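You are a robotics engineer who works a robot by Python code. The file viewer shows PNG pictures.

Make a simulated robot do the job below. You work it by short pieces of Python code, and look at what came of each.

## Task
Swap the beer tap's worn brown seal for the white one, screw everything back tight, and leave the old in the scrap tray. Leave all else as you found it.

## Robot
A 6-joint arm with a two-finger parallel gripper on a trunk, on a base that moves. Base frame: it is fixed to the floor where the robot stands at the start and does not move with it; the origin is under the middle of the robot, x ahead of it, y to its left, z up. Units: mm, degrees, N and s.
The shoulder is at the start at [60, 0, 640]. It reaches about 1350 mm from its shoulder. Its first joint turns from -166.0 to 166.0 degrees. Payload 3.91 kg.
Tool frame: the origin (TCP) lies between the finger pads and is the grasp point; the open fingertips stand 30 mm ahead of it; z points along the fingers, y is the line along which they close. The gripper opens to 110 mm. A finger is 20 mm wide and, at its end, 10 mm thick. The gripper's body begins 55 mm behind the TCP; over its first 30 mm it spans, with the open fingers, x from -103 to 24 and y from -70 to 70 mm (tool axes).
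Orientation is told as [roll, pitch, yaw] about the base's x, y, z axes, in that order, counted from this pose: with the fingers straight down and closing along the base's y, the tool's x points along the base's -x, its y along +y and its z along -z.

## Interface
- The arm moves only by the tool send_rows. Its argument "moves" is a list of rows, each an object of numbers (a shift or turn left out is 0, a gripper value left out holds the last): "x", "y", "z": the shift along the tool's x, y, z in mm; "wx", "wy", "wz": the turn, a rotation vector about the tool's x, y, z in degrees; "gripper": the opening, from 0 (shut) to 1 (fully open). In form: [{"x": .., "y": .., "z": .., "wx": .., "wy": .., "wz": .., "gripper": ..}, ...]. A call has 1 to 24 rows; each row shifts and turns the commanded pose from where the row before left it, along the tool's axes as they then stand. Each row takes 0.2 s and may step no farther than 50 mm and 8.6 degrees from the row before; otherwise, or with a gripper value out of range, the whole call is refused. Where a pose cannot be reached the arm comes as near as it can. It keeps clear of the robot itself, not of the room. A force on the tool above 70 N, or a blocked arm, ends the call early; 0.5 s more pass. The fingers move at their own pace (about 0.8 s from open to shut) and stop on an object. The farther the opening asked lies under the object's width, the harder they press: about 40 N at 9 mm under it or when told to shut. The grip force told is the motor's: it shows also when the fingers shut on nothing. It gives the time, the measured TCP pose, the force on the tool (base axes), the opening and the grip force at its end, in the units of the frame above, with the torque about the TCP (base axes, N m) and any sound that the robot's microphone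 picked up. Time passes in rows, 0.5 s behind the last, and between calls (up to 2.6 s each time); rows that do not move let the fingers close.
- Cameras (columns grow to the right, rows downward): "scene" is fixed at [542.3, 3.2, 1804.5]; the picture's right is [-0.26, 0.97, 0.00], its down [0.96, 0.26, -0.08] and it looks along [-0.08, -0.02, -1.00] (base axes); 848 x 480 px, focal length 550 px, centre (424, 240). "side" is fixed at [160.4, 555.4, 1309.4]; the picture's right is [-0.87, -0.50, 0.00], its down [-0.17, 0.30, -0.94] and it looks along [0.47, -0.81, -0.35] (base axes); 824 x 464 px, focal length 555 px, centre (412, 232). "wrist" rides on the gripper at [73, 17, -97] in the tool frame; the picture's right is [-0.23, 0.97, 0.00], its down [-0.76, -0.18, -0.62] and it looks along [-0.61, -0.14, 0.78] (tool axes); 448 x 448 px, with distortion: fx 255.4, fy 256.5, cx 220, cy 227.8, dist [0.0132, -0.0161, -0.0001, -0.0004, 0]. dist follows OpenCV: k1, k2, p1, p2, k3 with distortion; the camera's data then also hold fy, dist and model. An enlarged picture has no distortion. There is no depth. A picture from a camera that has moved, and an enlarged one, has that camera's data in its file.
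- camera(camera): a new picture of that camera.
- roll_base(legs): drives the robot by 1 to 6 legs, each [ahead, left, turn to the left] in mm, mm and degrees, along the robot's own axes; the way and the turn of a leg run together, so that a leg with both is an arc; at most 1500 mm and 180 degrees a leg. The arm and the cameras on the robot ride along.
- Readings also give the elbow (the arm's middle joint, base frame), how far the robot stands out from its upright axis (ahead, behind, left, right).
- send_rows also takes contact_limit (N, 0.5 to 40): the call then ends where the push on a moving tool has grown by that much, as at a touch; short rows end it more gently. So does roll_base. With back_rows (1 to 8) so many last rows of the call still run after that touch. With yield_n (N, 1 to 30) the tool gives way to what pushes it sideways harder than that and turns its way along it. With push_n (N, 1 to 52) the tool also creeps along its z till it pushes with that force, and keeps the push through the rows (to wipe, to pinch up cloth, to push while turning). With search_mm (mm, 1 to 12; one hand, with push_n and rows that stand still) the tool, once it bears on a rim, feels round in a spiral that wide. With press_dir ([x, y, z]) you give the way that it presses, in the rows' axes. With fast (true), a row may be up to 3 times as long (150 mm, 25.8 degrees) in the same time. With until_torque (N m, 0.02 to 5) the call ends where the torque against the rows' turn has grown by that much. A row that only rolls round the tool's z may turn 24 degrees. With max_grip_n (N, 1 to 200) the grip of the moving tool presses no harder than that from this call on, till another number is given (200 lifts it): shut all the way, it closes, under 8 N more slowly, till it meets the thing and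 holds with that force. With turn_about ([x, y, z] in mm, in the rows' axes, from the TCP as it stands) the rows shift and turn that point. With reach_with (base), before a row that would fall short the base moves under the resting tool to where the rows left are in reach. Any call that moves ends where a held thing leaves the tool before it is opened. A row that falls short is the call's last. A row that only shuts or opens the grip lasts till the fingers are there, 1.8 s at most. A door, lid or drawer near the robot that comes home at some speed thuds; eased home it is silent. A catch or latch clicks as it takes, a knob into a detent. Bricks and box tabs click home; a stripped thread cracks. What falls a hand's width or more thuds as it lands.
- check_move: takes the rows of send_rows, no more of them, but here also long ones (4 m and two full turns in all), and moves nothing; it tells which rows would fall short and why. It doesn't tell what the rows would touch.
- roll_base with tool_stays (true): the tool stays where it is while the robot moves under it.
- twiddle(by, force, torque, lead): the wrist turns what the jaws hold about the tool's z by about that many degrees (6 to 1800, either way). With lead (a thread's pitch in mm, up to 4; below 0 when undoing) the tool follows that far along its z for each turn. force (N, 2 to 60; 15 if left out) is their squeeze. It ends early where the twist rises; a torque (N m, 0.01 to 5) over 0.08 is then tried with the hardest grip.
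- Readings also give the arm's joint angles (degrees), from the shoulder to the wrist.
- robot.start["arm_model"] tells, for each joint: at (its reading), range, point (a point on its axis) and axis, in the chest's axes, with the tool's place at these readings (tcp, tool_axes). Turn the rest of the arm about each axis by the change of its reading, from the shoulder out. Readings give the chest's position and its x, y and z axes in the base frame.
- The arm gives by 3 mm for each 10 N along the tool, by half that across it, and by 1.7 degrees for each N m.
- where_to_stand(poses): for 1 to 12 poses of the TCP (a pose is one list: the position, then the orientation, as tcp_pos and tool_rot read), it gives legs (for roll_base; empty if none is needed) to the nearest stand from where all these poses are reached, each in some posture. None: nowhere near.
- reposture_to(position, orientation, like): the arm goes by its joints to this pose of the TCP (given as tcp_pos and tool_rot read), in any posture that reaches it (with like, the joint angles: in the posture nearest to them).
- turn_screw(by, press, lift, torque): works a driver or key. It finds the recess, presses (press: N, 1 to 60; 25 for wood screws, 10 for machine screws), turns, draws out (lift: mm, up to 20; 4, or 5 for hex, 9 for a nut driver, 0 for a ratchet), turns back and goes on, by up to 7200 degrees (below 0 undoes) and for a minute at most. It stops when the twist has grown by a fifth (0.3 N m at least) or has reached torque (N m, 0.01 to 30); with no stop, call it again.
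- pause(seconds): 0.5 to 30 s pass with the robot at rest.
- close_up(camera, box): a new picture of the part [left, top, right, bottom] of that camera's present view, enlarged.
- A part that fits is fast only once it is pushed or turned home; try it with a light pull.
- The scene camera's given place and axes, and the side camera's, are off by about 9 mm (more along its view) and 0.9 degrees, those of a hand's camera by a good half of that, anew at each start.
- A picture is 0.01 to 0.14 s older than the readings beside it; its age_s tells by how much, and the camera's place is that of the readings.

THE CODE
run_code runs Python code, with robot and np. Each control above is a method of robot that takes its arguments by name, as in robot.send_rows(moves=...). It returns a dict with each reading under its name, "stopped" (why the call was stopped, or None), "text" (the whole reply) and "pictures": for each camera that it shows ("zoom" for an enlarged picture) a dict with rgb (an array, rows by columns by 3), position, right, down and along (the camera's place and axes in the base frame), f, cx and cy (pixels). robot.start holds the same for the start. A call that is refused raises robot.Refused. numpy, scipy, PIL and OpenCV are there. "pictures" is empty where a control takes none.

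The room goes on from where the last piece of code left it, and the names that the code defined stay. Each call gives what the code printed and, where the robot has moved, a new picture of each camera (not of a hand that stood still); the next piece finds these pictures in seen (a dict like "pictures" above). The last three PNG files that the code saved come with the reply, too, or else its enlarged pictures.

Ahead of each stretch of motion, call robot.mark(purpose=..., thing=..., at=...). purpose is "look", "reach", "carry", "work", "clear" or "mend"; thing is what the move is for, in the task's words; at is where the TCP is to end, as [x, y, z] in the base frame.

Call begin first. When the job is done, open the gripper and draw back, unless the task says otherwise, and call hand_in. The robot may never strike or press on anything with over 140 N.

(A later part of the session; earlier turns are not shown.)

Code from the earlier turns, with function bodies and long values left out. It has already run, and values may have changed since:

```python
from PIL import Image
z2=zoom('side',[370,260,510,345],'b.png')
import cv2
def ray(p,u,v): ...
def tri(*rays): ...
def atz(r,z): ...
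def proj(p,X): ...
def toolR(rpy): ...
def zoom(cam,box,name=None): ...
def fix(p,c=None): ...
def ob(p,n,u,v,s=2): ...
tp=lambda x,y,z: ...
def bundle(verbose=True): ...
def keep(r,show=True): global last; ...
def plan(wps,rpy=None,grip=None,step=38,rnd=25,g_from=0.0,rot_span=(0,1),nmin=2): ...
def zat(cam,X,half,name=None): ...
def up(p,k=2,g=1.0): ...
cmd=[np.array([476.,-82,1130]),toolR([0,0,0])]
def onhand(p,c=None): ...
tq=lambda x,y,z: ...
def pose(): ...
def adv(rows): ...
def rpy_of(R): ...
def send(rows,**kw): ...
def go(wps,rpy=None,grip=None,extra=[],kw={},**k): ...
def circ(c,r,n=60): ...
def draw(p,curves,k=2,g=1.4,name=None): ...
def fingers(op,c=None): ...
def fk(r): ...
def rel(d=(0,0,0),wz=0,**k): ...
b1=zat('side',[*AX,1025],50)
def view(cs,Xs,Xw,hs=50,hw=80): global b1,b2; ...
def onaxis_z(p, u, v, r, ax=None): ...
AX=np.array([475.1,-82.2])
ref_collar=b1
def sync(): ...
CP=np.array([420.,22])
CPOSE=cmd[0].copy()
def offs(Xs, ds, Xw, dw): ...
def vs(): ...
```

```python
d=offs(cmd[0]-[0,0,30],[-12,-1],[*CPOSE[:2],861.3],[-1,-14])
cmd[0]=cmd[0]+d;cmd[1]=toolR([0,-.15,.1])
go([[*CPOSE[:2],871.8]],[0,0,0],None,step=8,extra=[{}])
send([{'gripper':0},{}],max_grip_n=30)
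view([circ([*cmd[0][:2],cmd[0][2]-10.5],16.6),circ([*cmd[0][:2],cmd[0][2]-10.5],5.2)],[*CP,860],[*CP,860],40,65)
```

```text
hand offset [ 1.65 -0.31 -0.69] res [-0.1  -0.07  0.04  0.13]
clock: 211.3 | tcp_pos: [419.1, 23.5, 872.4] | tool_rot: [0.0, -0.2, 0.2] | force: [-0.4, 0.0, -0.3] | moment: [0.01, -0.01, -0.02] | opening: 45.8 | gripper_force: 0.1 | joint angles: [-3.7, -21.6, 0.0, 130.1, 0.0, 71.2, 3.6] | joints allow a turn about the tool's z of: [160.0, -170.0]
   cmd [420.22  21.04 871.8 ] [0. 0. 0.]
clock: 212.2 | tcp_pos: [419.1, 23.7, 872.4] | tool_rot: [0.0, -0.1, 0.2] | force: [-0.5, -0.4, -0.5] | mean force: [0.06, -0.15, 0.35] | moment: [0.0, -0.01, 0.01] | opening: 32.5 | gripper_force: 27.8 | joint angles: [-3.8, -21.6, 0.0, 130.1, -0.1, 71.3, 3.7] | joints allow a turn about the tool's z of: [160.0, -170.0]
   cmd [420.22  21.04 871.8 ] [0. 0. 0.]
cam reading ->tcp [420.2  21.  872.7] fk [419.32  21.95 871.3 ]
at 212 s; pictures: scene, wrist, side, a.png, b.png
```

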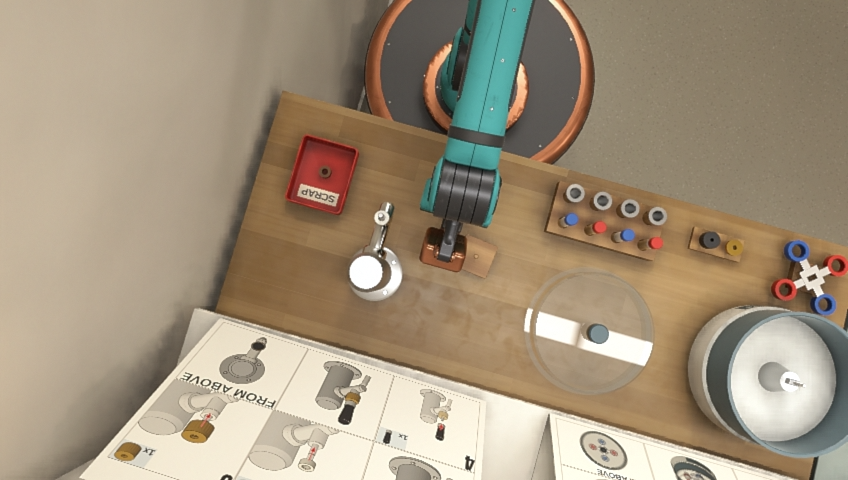

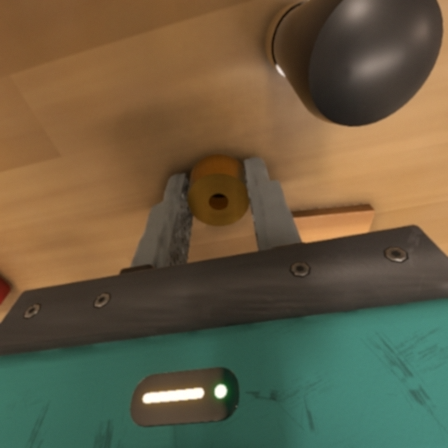

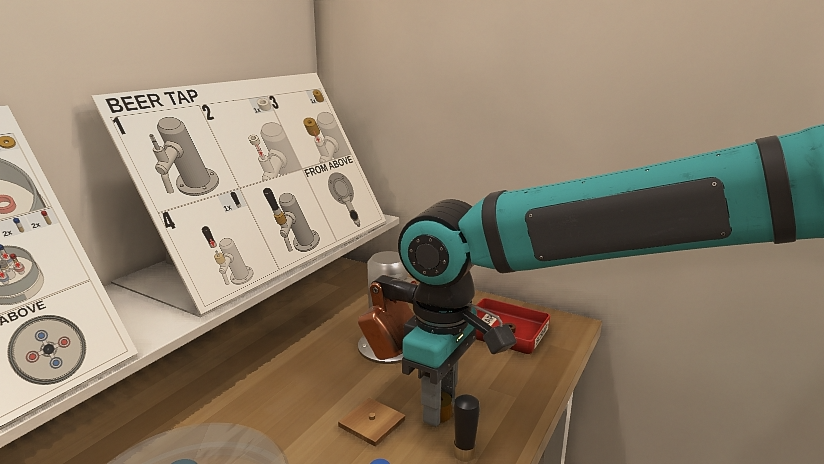

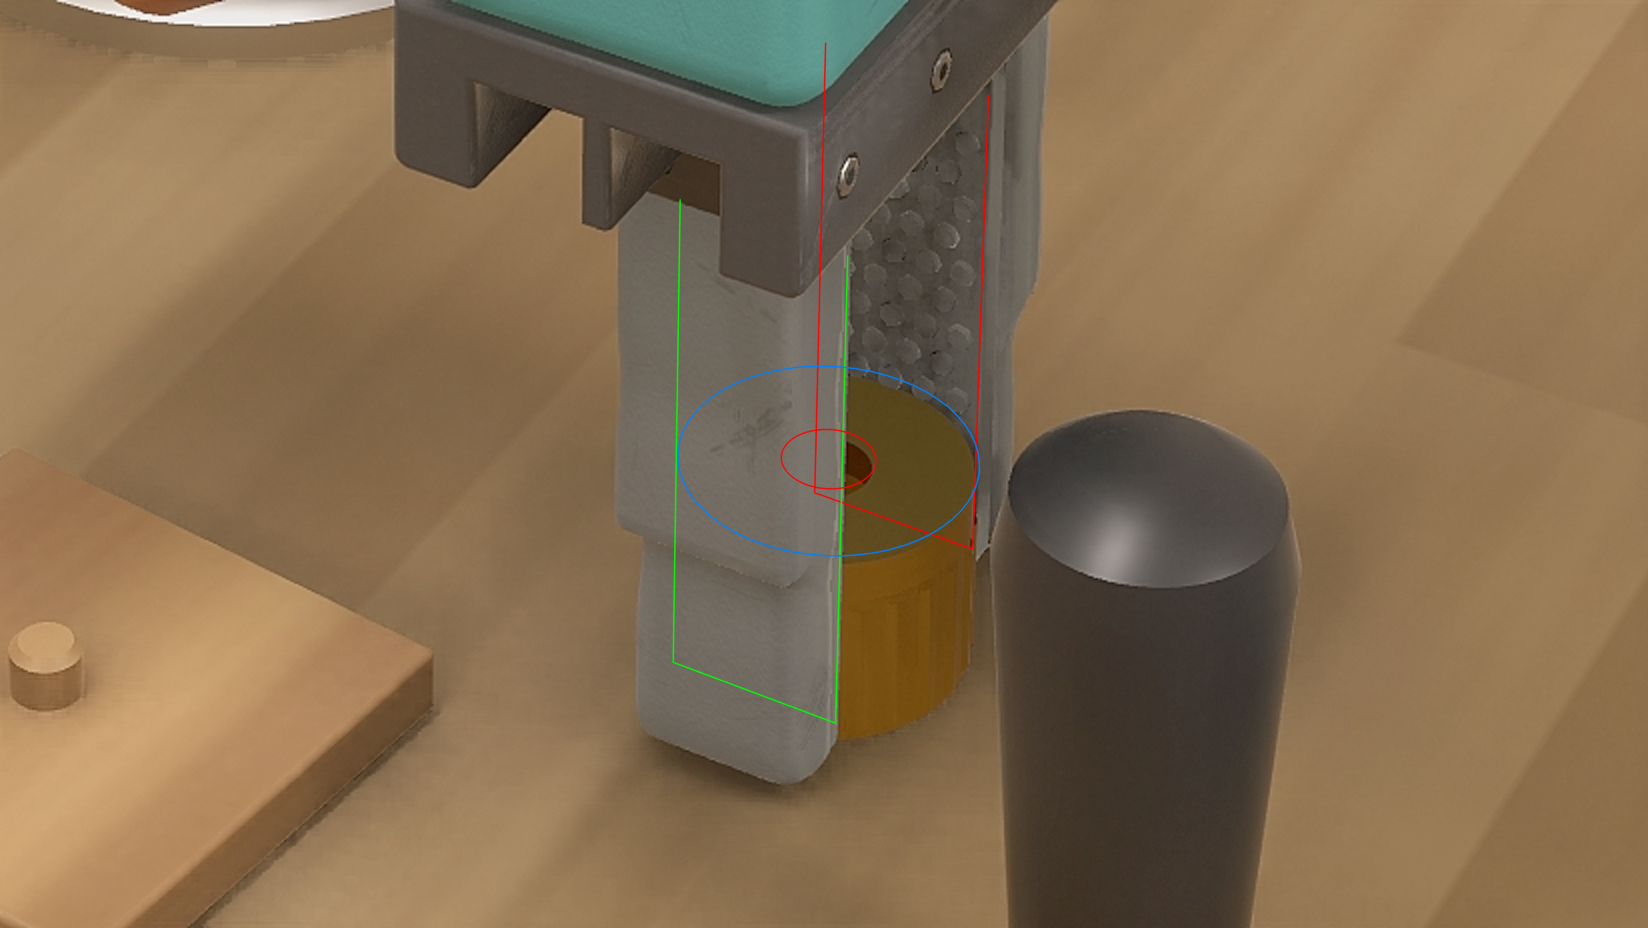

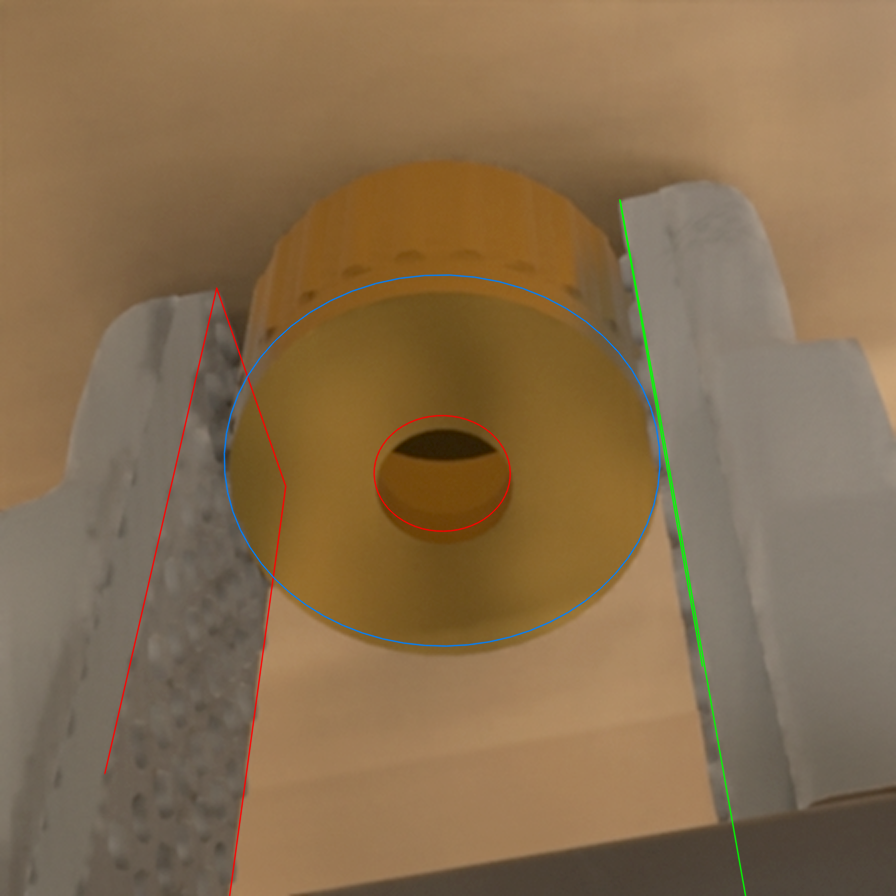

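```python
cmd[0]=np.array([419.8,21.7,871.0])
robot.mark(purpose='carry',thing="beer tap's brass collar",at=[*AX,1008])
go([[*cmd[0][:2],1045],[AX[0]-2,AX[1]+3,1085],[*AX,1050]],[0,0,0],None,rnd=40,step=34,extra=[{}])
def vc(): view([circ([*cmd[0][:2],cmd[0][2]-9.6],16.6),circ([*AX,1012.7],3),circ([*AX,978.8],11.1),circ([*cmd[0][:2],cmd[0][2]-32.1],16.8),circ([*AX,987.8],10.4)],[*AX,1000],[*AX,1012],40,60)
vc()
```

```text
clock: 214.9 | tcp_pos: [473.1, -80.0, 1052.6] | tool_rot: [0.0, -0.1, 0.2] | force: [-0.2, -0.4, -0.9] | moment: [0.0, 0.02, -0.03] | opening: 32.5 | gripper_force: 27.6 | joint angles: [11.1, -17.0, 0.0, 107.8, 0.0, 89.0, -11.2] | joints allow a turn about the tool's z of: [180.0, -160.0]
   cmd [ 475.1  -82.2 1050. ] [-0.  0.  0.]
cam reading ->tcp [ 472.2  -83.6 1052.4] fk [ 472.55  -82.27 1051.87]
at 215 s; pictures: scene, wrist, side, a.png, b.png
```

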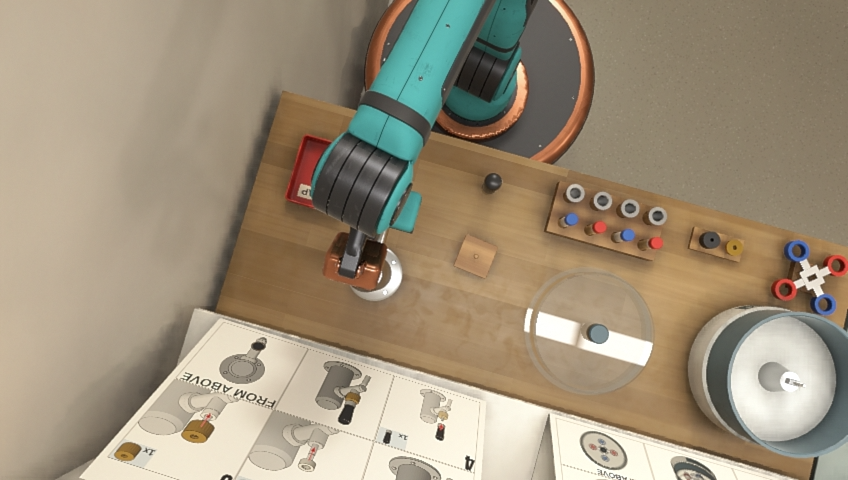

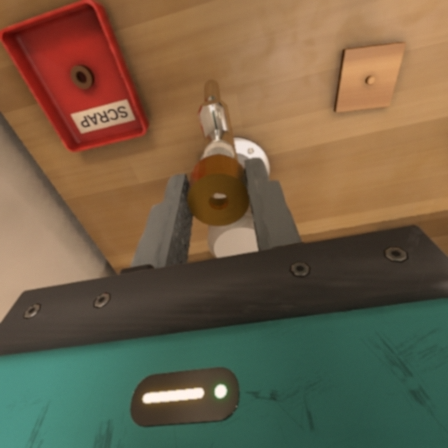

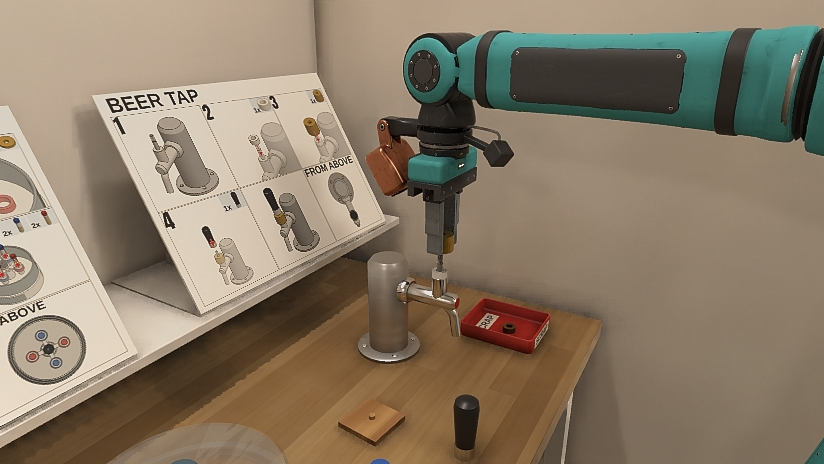

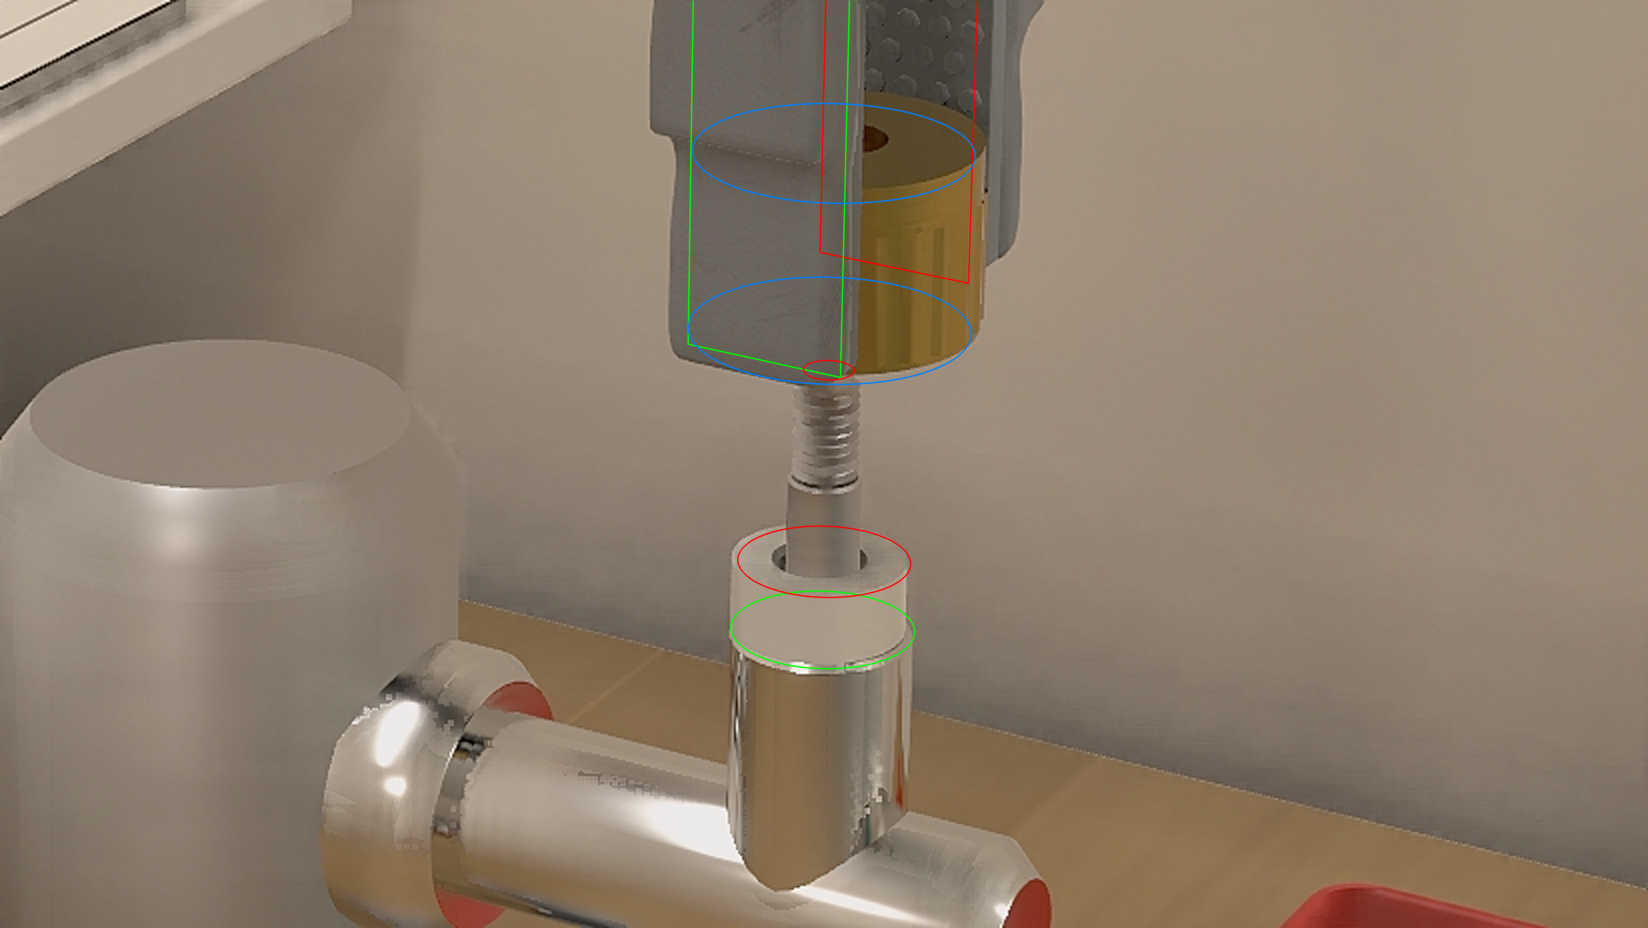

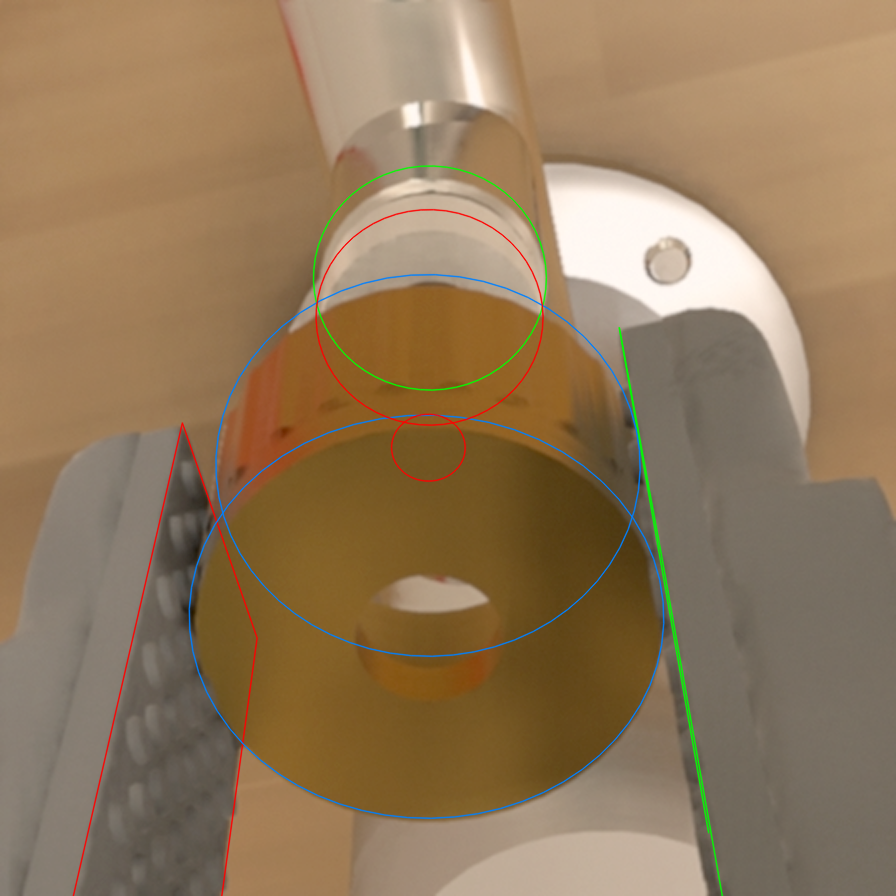

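```python
d=offs(cmd[0]-[0,0,30],[11.5,-11],[*AX,980],[1,9])
cmd[0]=cmd[0]+d
go([[*AX,1030]],None,None,step=8,extra=[{}])
vc()
```

```text
hand offset [-1.64  0.3   1.84] res [ 0.04  0.02 -0.02 -0.04]
clock: 216.1 | tcp_pos: [474.8, -81.3, 1031.5] | tool_rot: [0.0, -0.1, 0.2] | force: [-0.2, 0.0, -0.2] | moment: [-0.01, 0.02, -0.04] | opening: 32.5 | gripper_force: 27.5 | joint angles: [11.1, -16.9, 0.0, 110.1, 0.0, 86.6, -11.2] | joints allow a turn about the tool's z of: [180.0, -160.0]
   cmd [ 475.1  -82.2 1030. ] [-0.  0.  0.]
cam reading ->tcp [ 475.   -81.6 1031.7] fk [ 474.7   -82.69 1029.13]
at 216 s; pictures: scene, wrist, side, a.png, b.png
```

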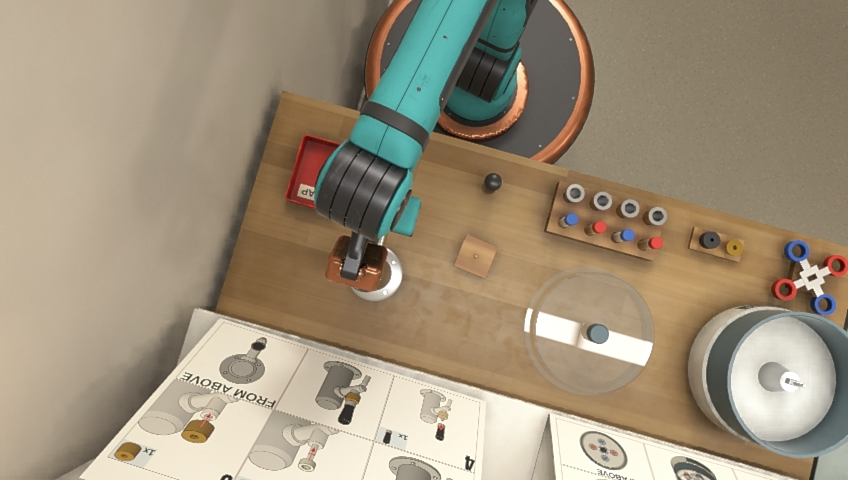

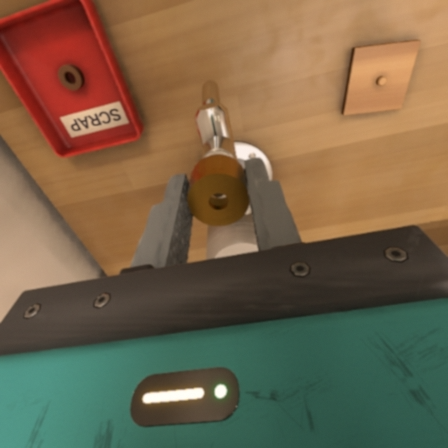

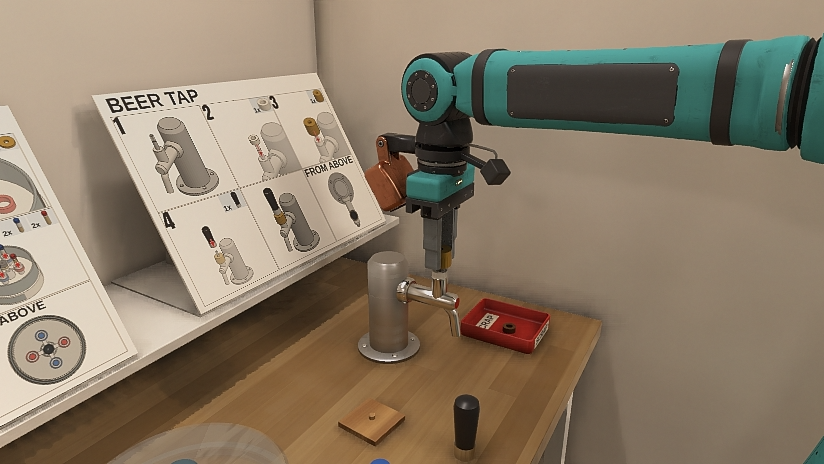

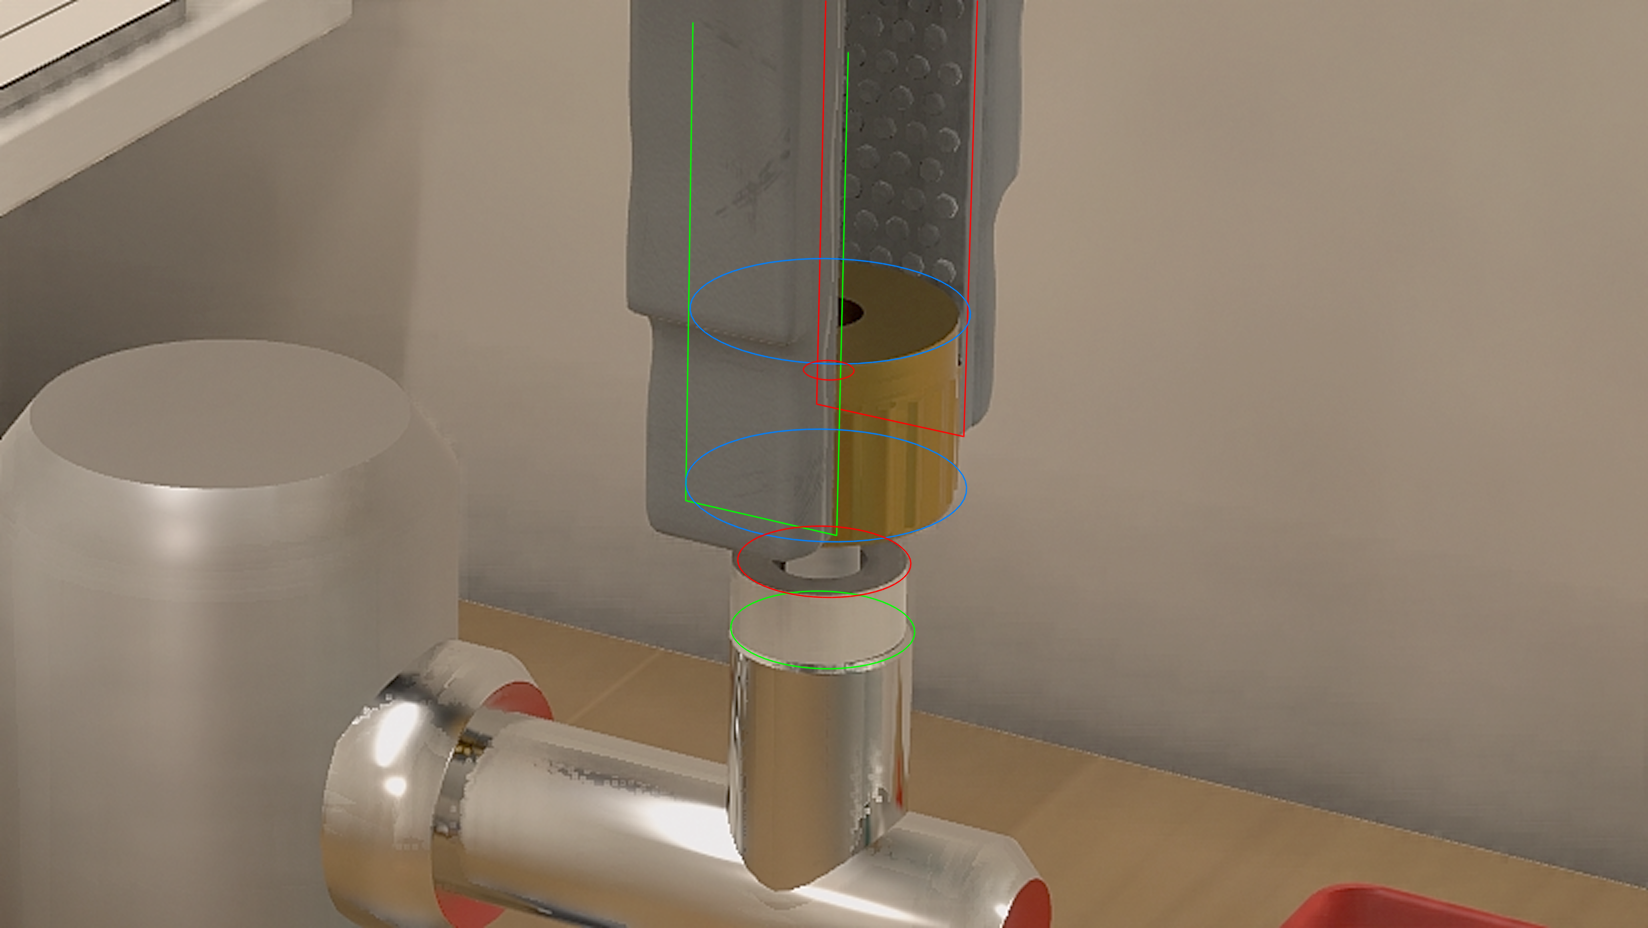

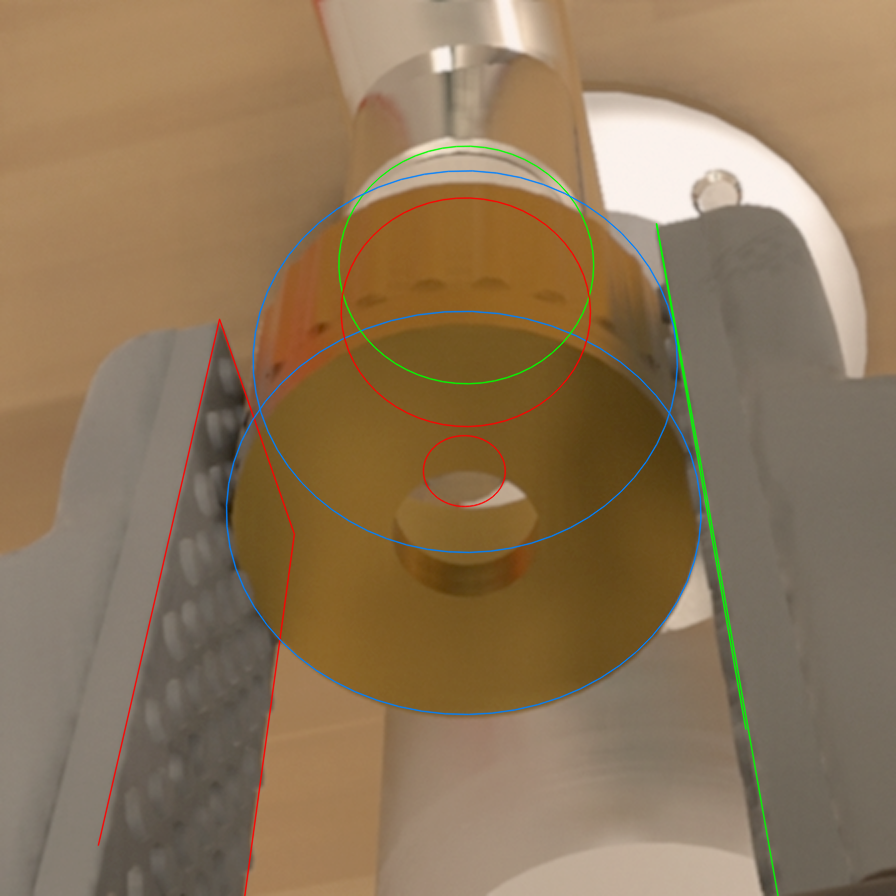

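```python
d=offs(cmd[0]-[0,0,20],[-8.5,2],[*AX,1005],[-6,-12])
cmd[0]=cmd[0]+d
e=-d[:2]*.85
send([rel([*e,-1.5])]+[rel([0,0,-2.5]) for i in range(6)]+[rel([0,0,-1.5]) for i in range(7)],contact_limit=5)
vc()
```

```text
hand offset [ 1.2   0.13 -0.39] res [-1.02 -0.58  0.45  0.95]
clock: 219.0 | tcp_pos: [473.7, -80.0, 1008.7] | tool_rot: [0.0, -0.1, 0.2] | force: [-0.4, 2.0, 0.3] | moment: [0.03, 0.01, -0.01] | opening: 32.5 | gripper_force: 27.1 | joint angles: [11.1, -17.0, 0.0, 112.5, 0.0, 84.3, -11.2] | joints allow a turn about the tool's z of: [180.0, -160.0] | stopped in row 12: the force on the tool changed by as much as was asked; the commanded pose now lies on the row's line, as far along as the tool got
STOPPED stopped in row 12: the force on the tool changed by as much as was asked; the commanded pose now lies on the row's line, as far along as the tool got
   cmd [ 473.81  -81.78 1007.74] [ 0.  -0.1  0.2]
cam reading ->tcp [ 474.73  -82.44 1009.63] fk [ 473.92  -82.37 1006.87]
at 219 s; pictures: scene, wrist, side, a.png, b.png
```

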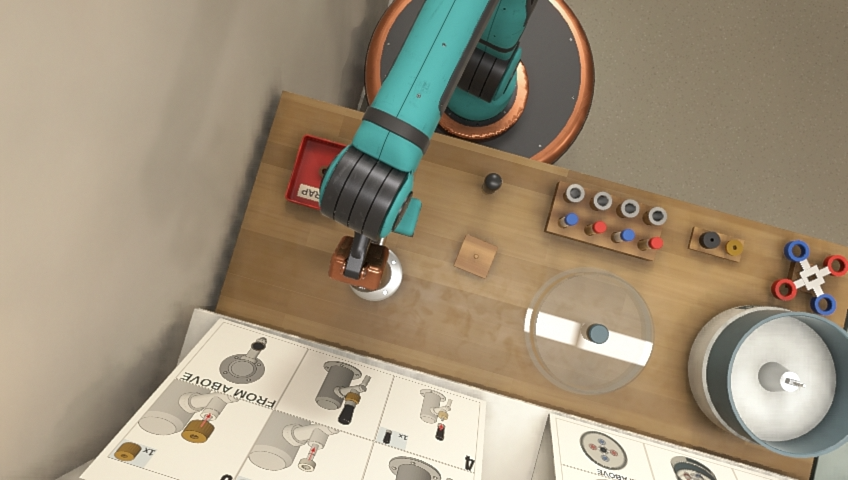

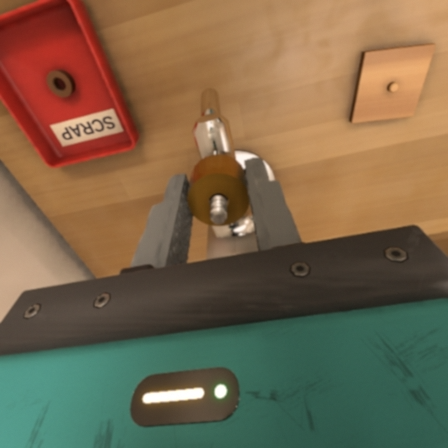

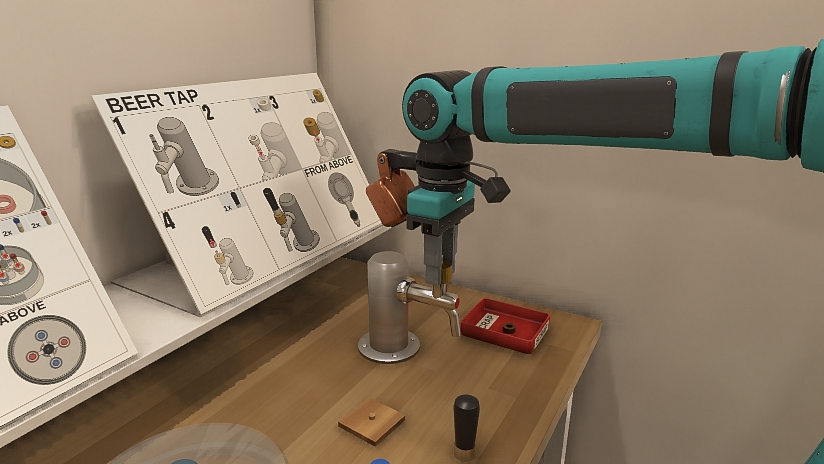

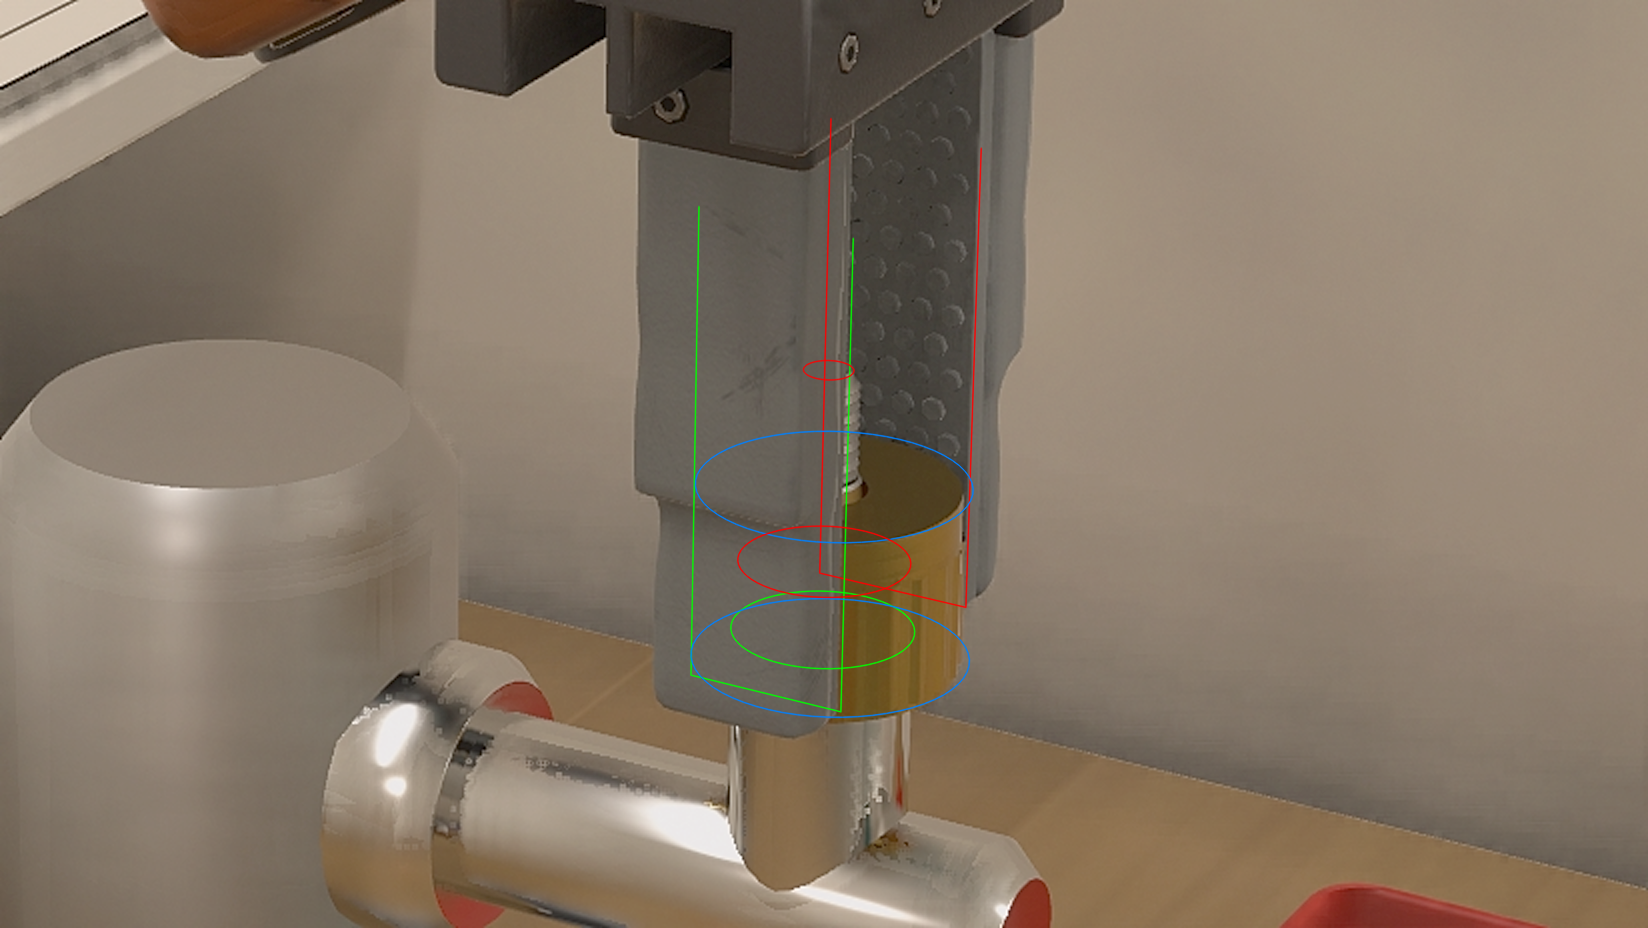

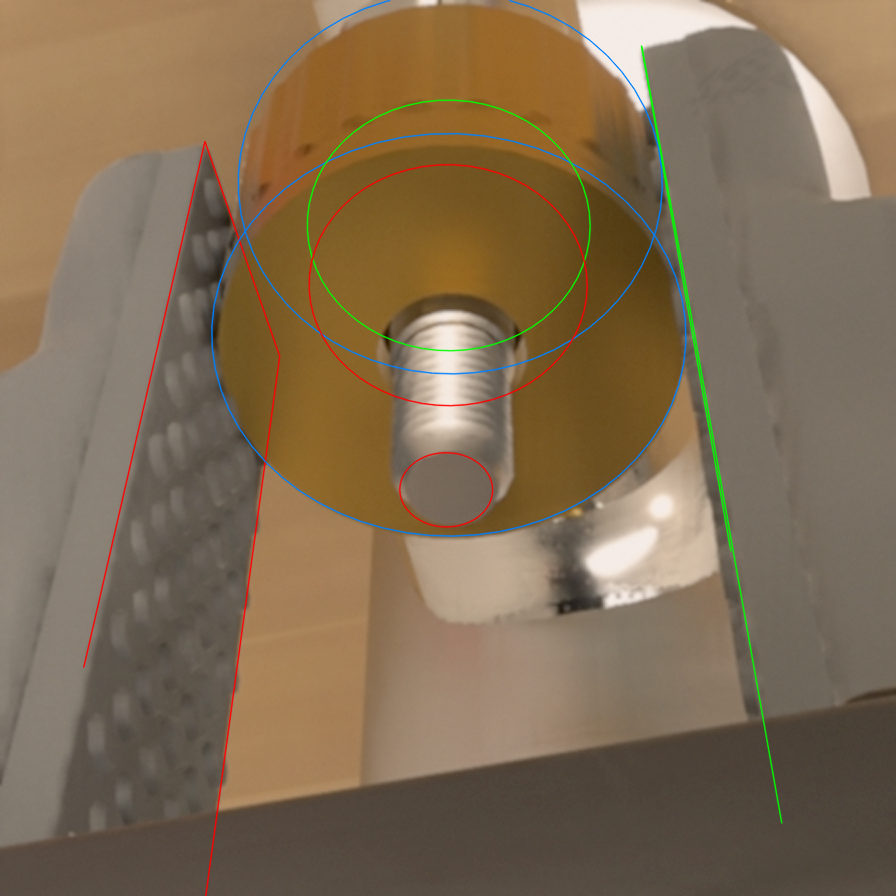

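```python
robot.mark(purpose='work',thing="beer tap's brass collar",at=[*AX,1002])
send([rel([0,.2,-.8],wz=6)],max_grip_n=200)
r=keep(robot.twiddle(by=1800,force=25,torque=0.6,lead=1.4))
sync()
def vt(): view([circ([*AX,992.3],16.6),circ([*AX,1012.7],3),circ([*AX,969.8],16.8)],[*AX,1000],[*AX,1000],40,65)
vt()
```

```text
clock: 219.7 | tcp_pos: [473.7, -79.9, 1008.6] | tool_rot: [0.0, -0.1, -5.7] | force: [-0.2, 1.9, 2.4] | moment: [-0.01, -0.01, 0.01] | opening: 32.4 | gripper_force: 39.1 | joint angles: [11.1, -17.0, 0.0, 112.5, 0.0, 84.3, -5.3] | joints allow a turn about the tool's z of: [170.0, -160.0]
   cmd [ 473.81  -81.58 1006.94] [ 0.01 -0.1  -5.8 ]
clock: 276.2 | tcp_pos: [473.2, -82.3, 1002.8] | tool_rot: [0.1, 1.2, 50.7] | force: [0.4, 0.0, -0.2] | mean force: [-0.22, 0.3, 0.13] | moment: [0.01, -0.02, -0.02] | opening: 49.6 | gripper_force: 0.0 | joint angles: [10.8, -16.7, 0.0, 112.8, -0.9, 84.4, -61.4] | fingers rolled: 1140.0 | strokes: 10 | stopped: the twist at the wrist rose to the torque asked for
cam reading ->tcp [ 473.84  -83.59 1003.16] fk [ 474.18  -83.67 1001.82]
at 276 s; pictures: scene, wrist, side, a.png, b.png
```

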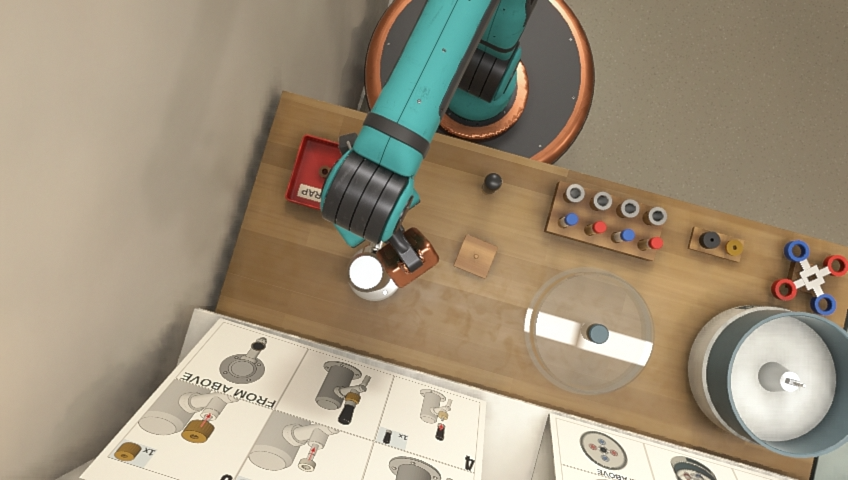

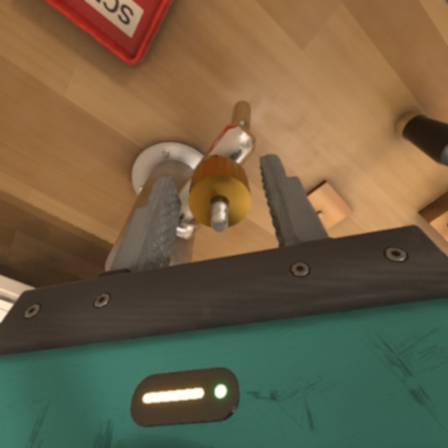

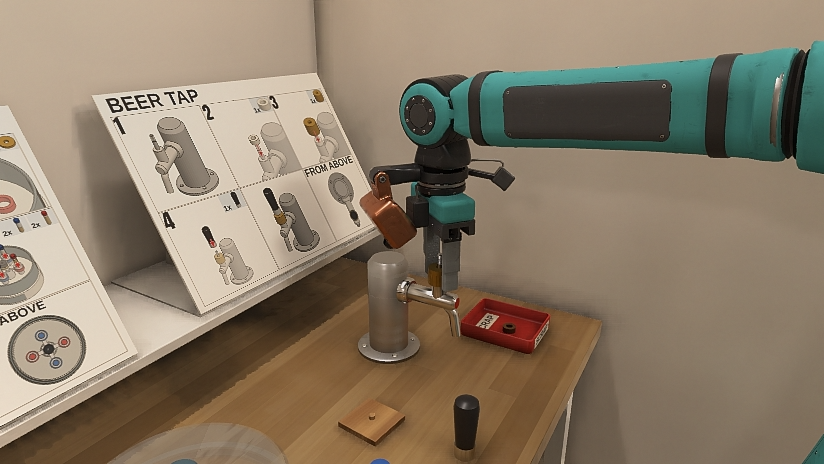

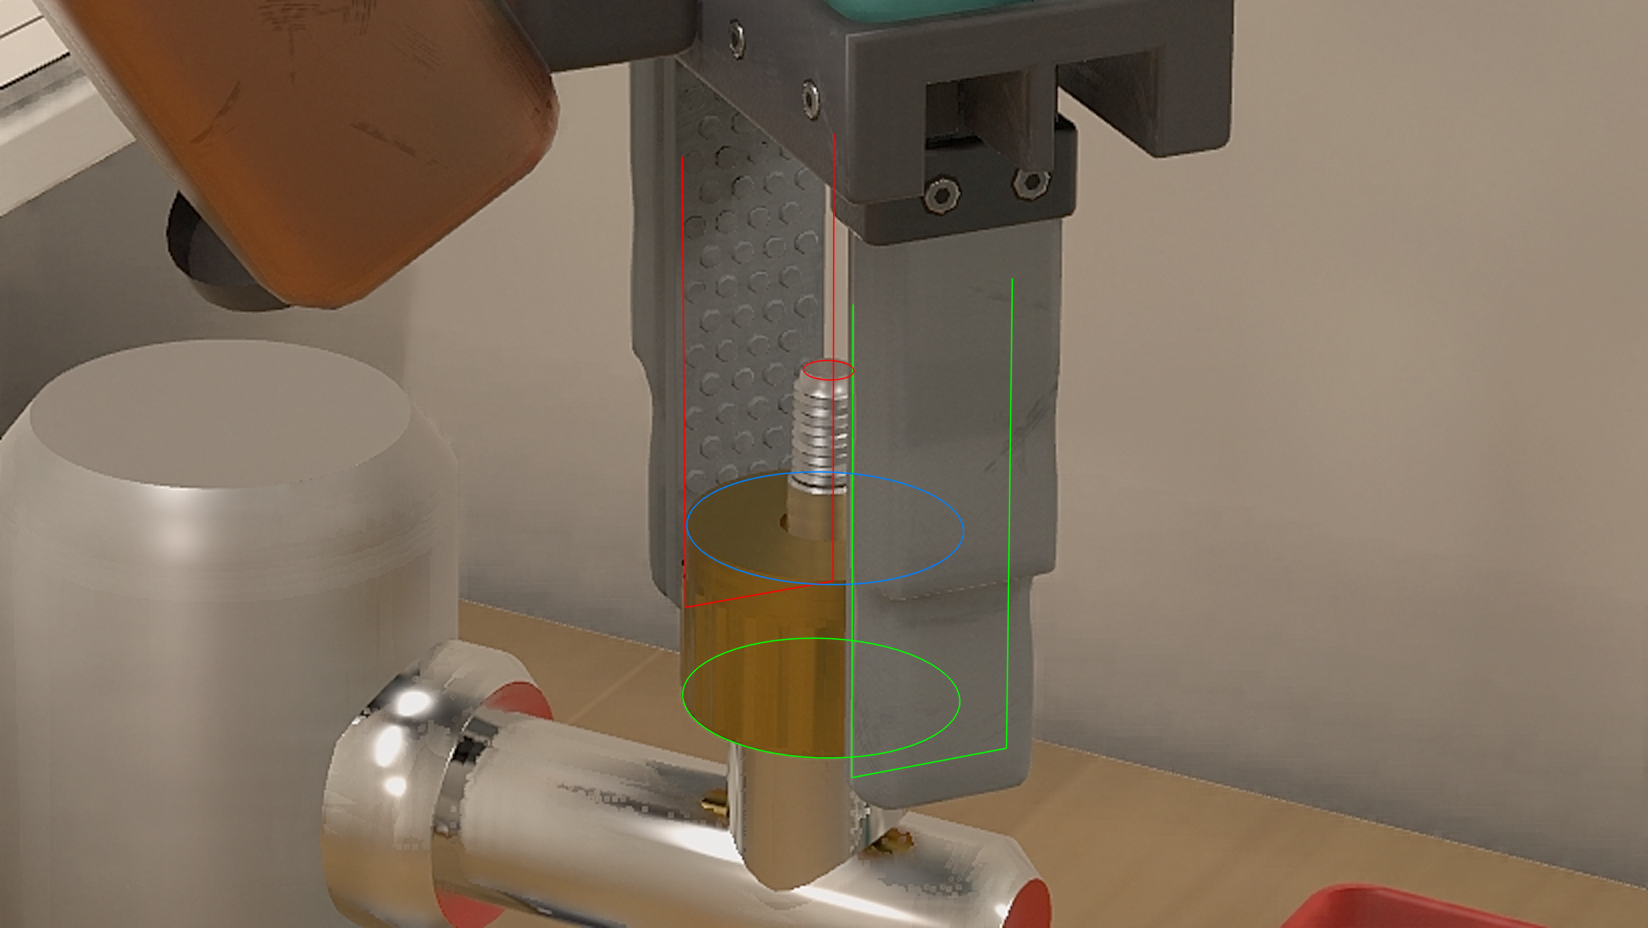

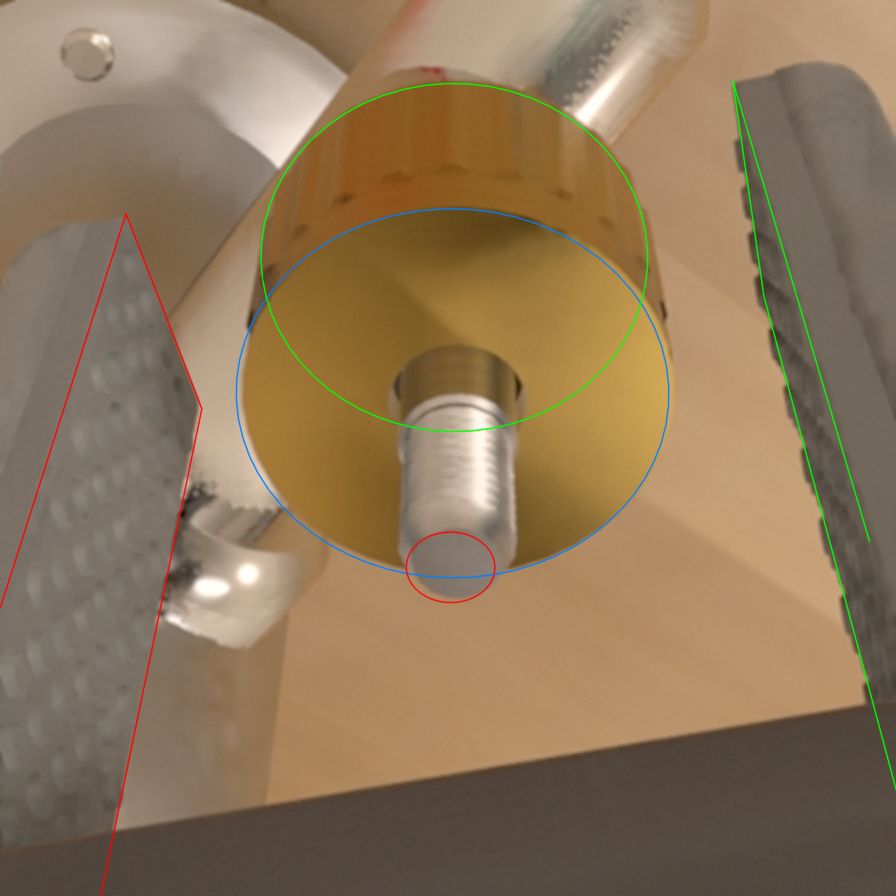

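```python
def edge(p,u0,u1,v0,v1,fn):
    a=fn(p['rgb'][v0:v1,u0:u1].astype(float));out=[]
    for j in range(a.shape[1]):
        g=np.abs(np.diff(a[:,j]));k=int(np.argmax(g));lo=max(k-2,0);hi=min(k+3,len(g))
        out.append(v0+(g[lo:hi]*np.arange(lo,hi)).sum()/g[lo:hi].sum())
    return np.array(out)
sat=lambda a:(a[...,0]-a[...,2])/(a.sum(-1)+1)
print(ref_collar['cx'],ref_collar['cy'],b1['cx'],b1['cy'])
e0=edge(ref_collar,408,420,370,388,sat);e1=edge(b1,408,420,370,388,sat);print(e0,e1,(e1-e0).mean()/3.8,'mm lower')
zz=zoom('side',[370,260,510,345])
e0=edge(z2,372,418,135,160,sat);e1=edge(zz,372,418,135,160,sat);print(np.mean(np.clip(e1-e0,-1.5,1.5))/3.55,'mm lower')
im=np.hstack([z2['rgb'][0:180,330:490],zz['rgb'][0:180,330:490]])
Image.fromarray(cv2.resize(im,None,fx=5,fy=5,interpolation=cv2.INTER_CUBIC)).save('a.png')
```

```text
249.6 58.0 249.6 58.0
[377.6  377.92 377.8  377.98 377.87 377.68 377.57 377.52 377.53 377.52
 377.58 377.55] [377.85 377.91 377.84 377.88 377.91 378.19 378.   378.06 377.87 378.01
 377.96 377.82] 0.06973783891764067 mm lower
0.03301429322996189 mm lower
at 276 s; pictures: a.png
```

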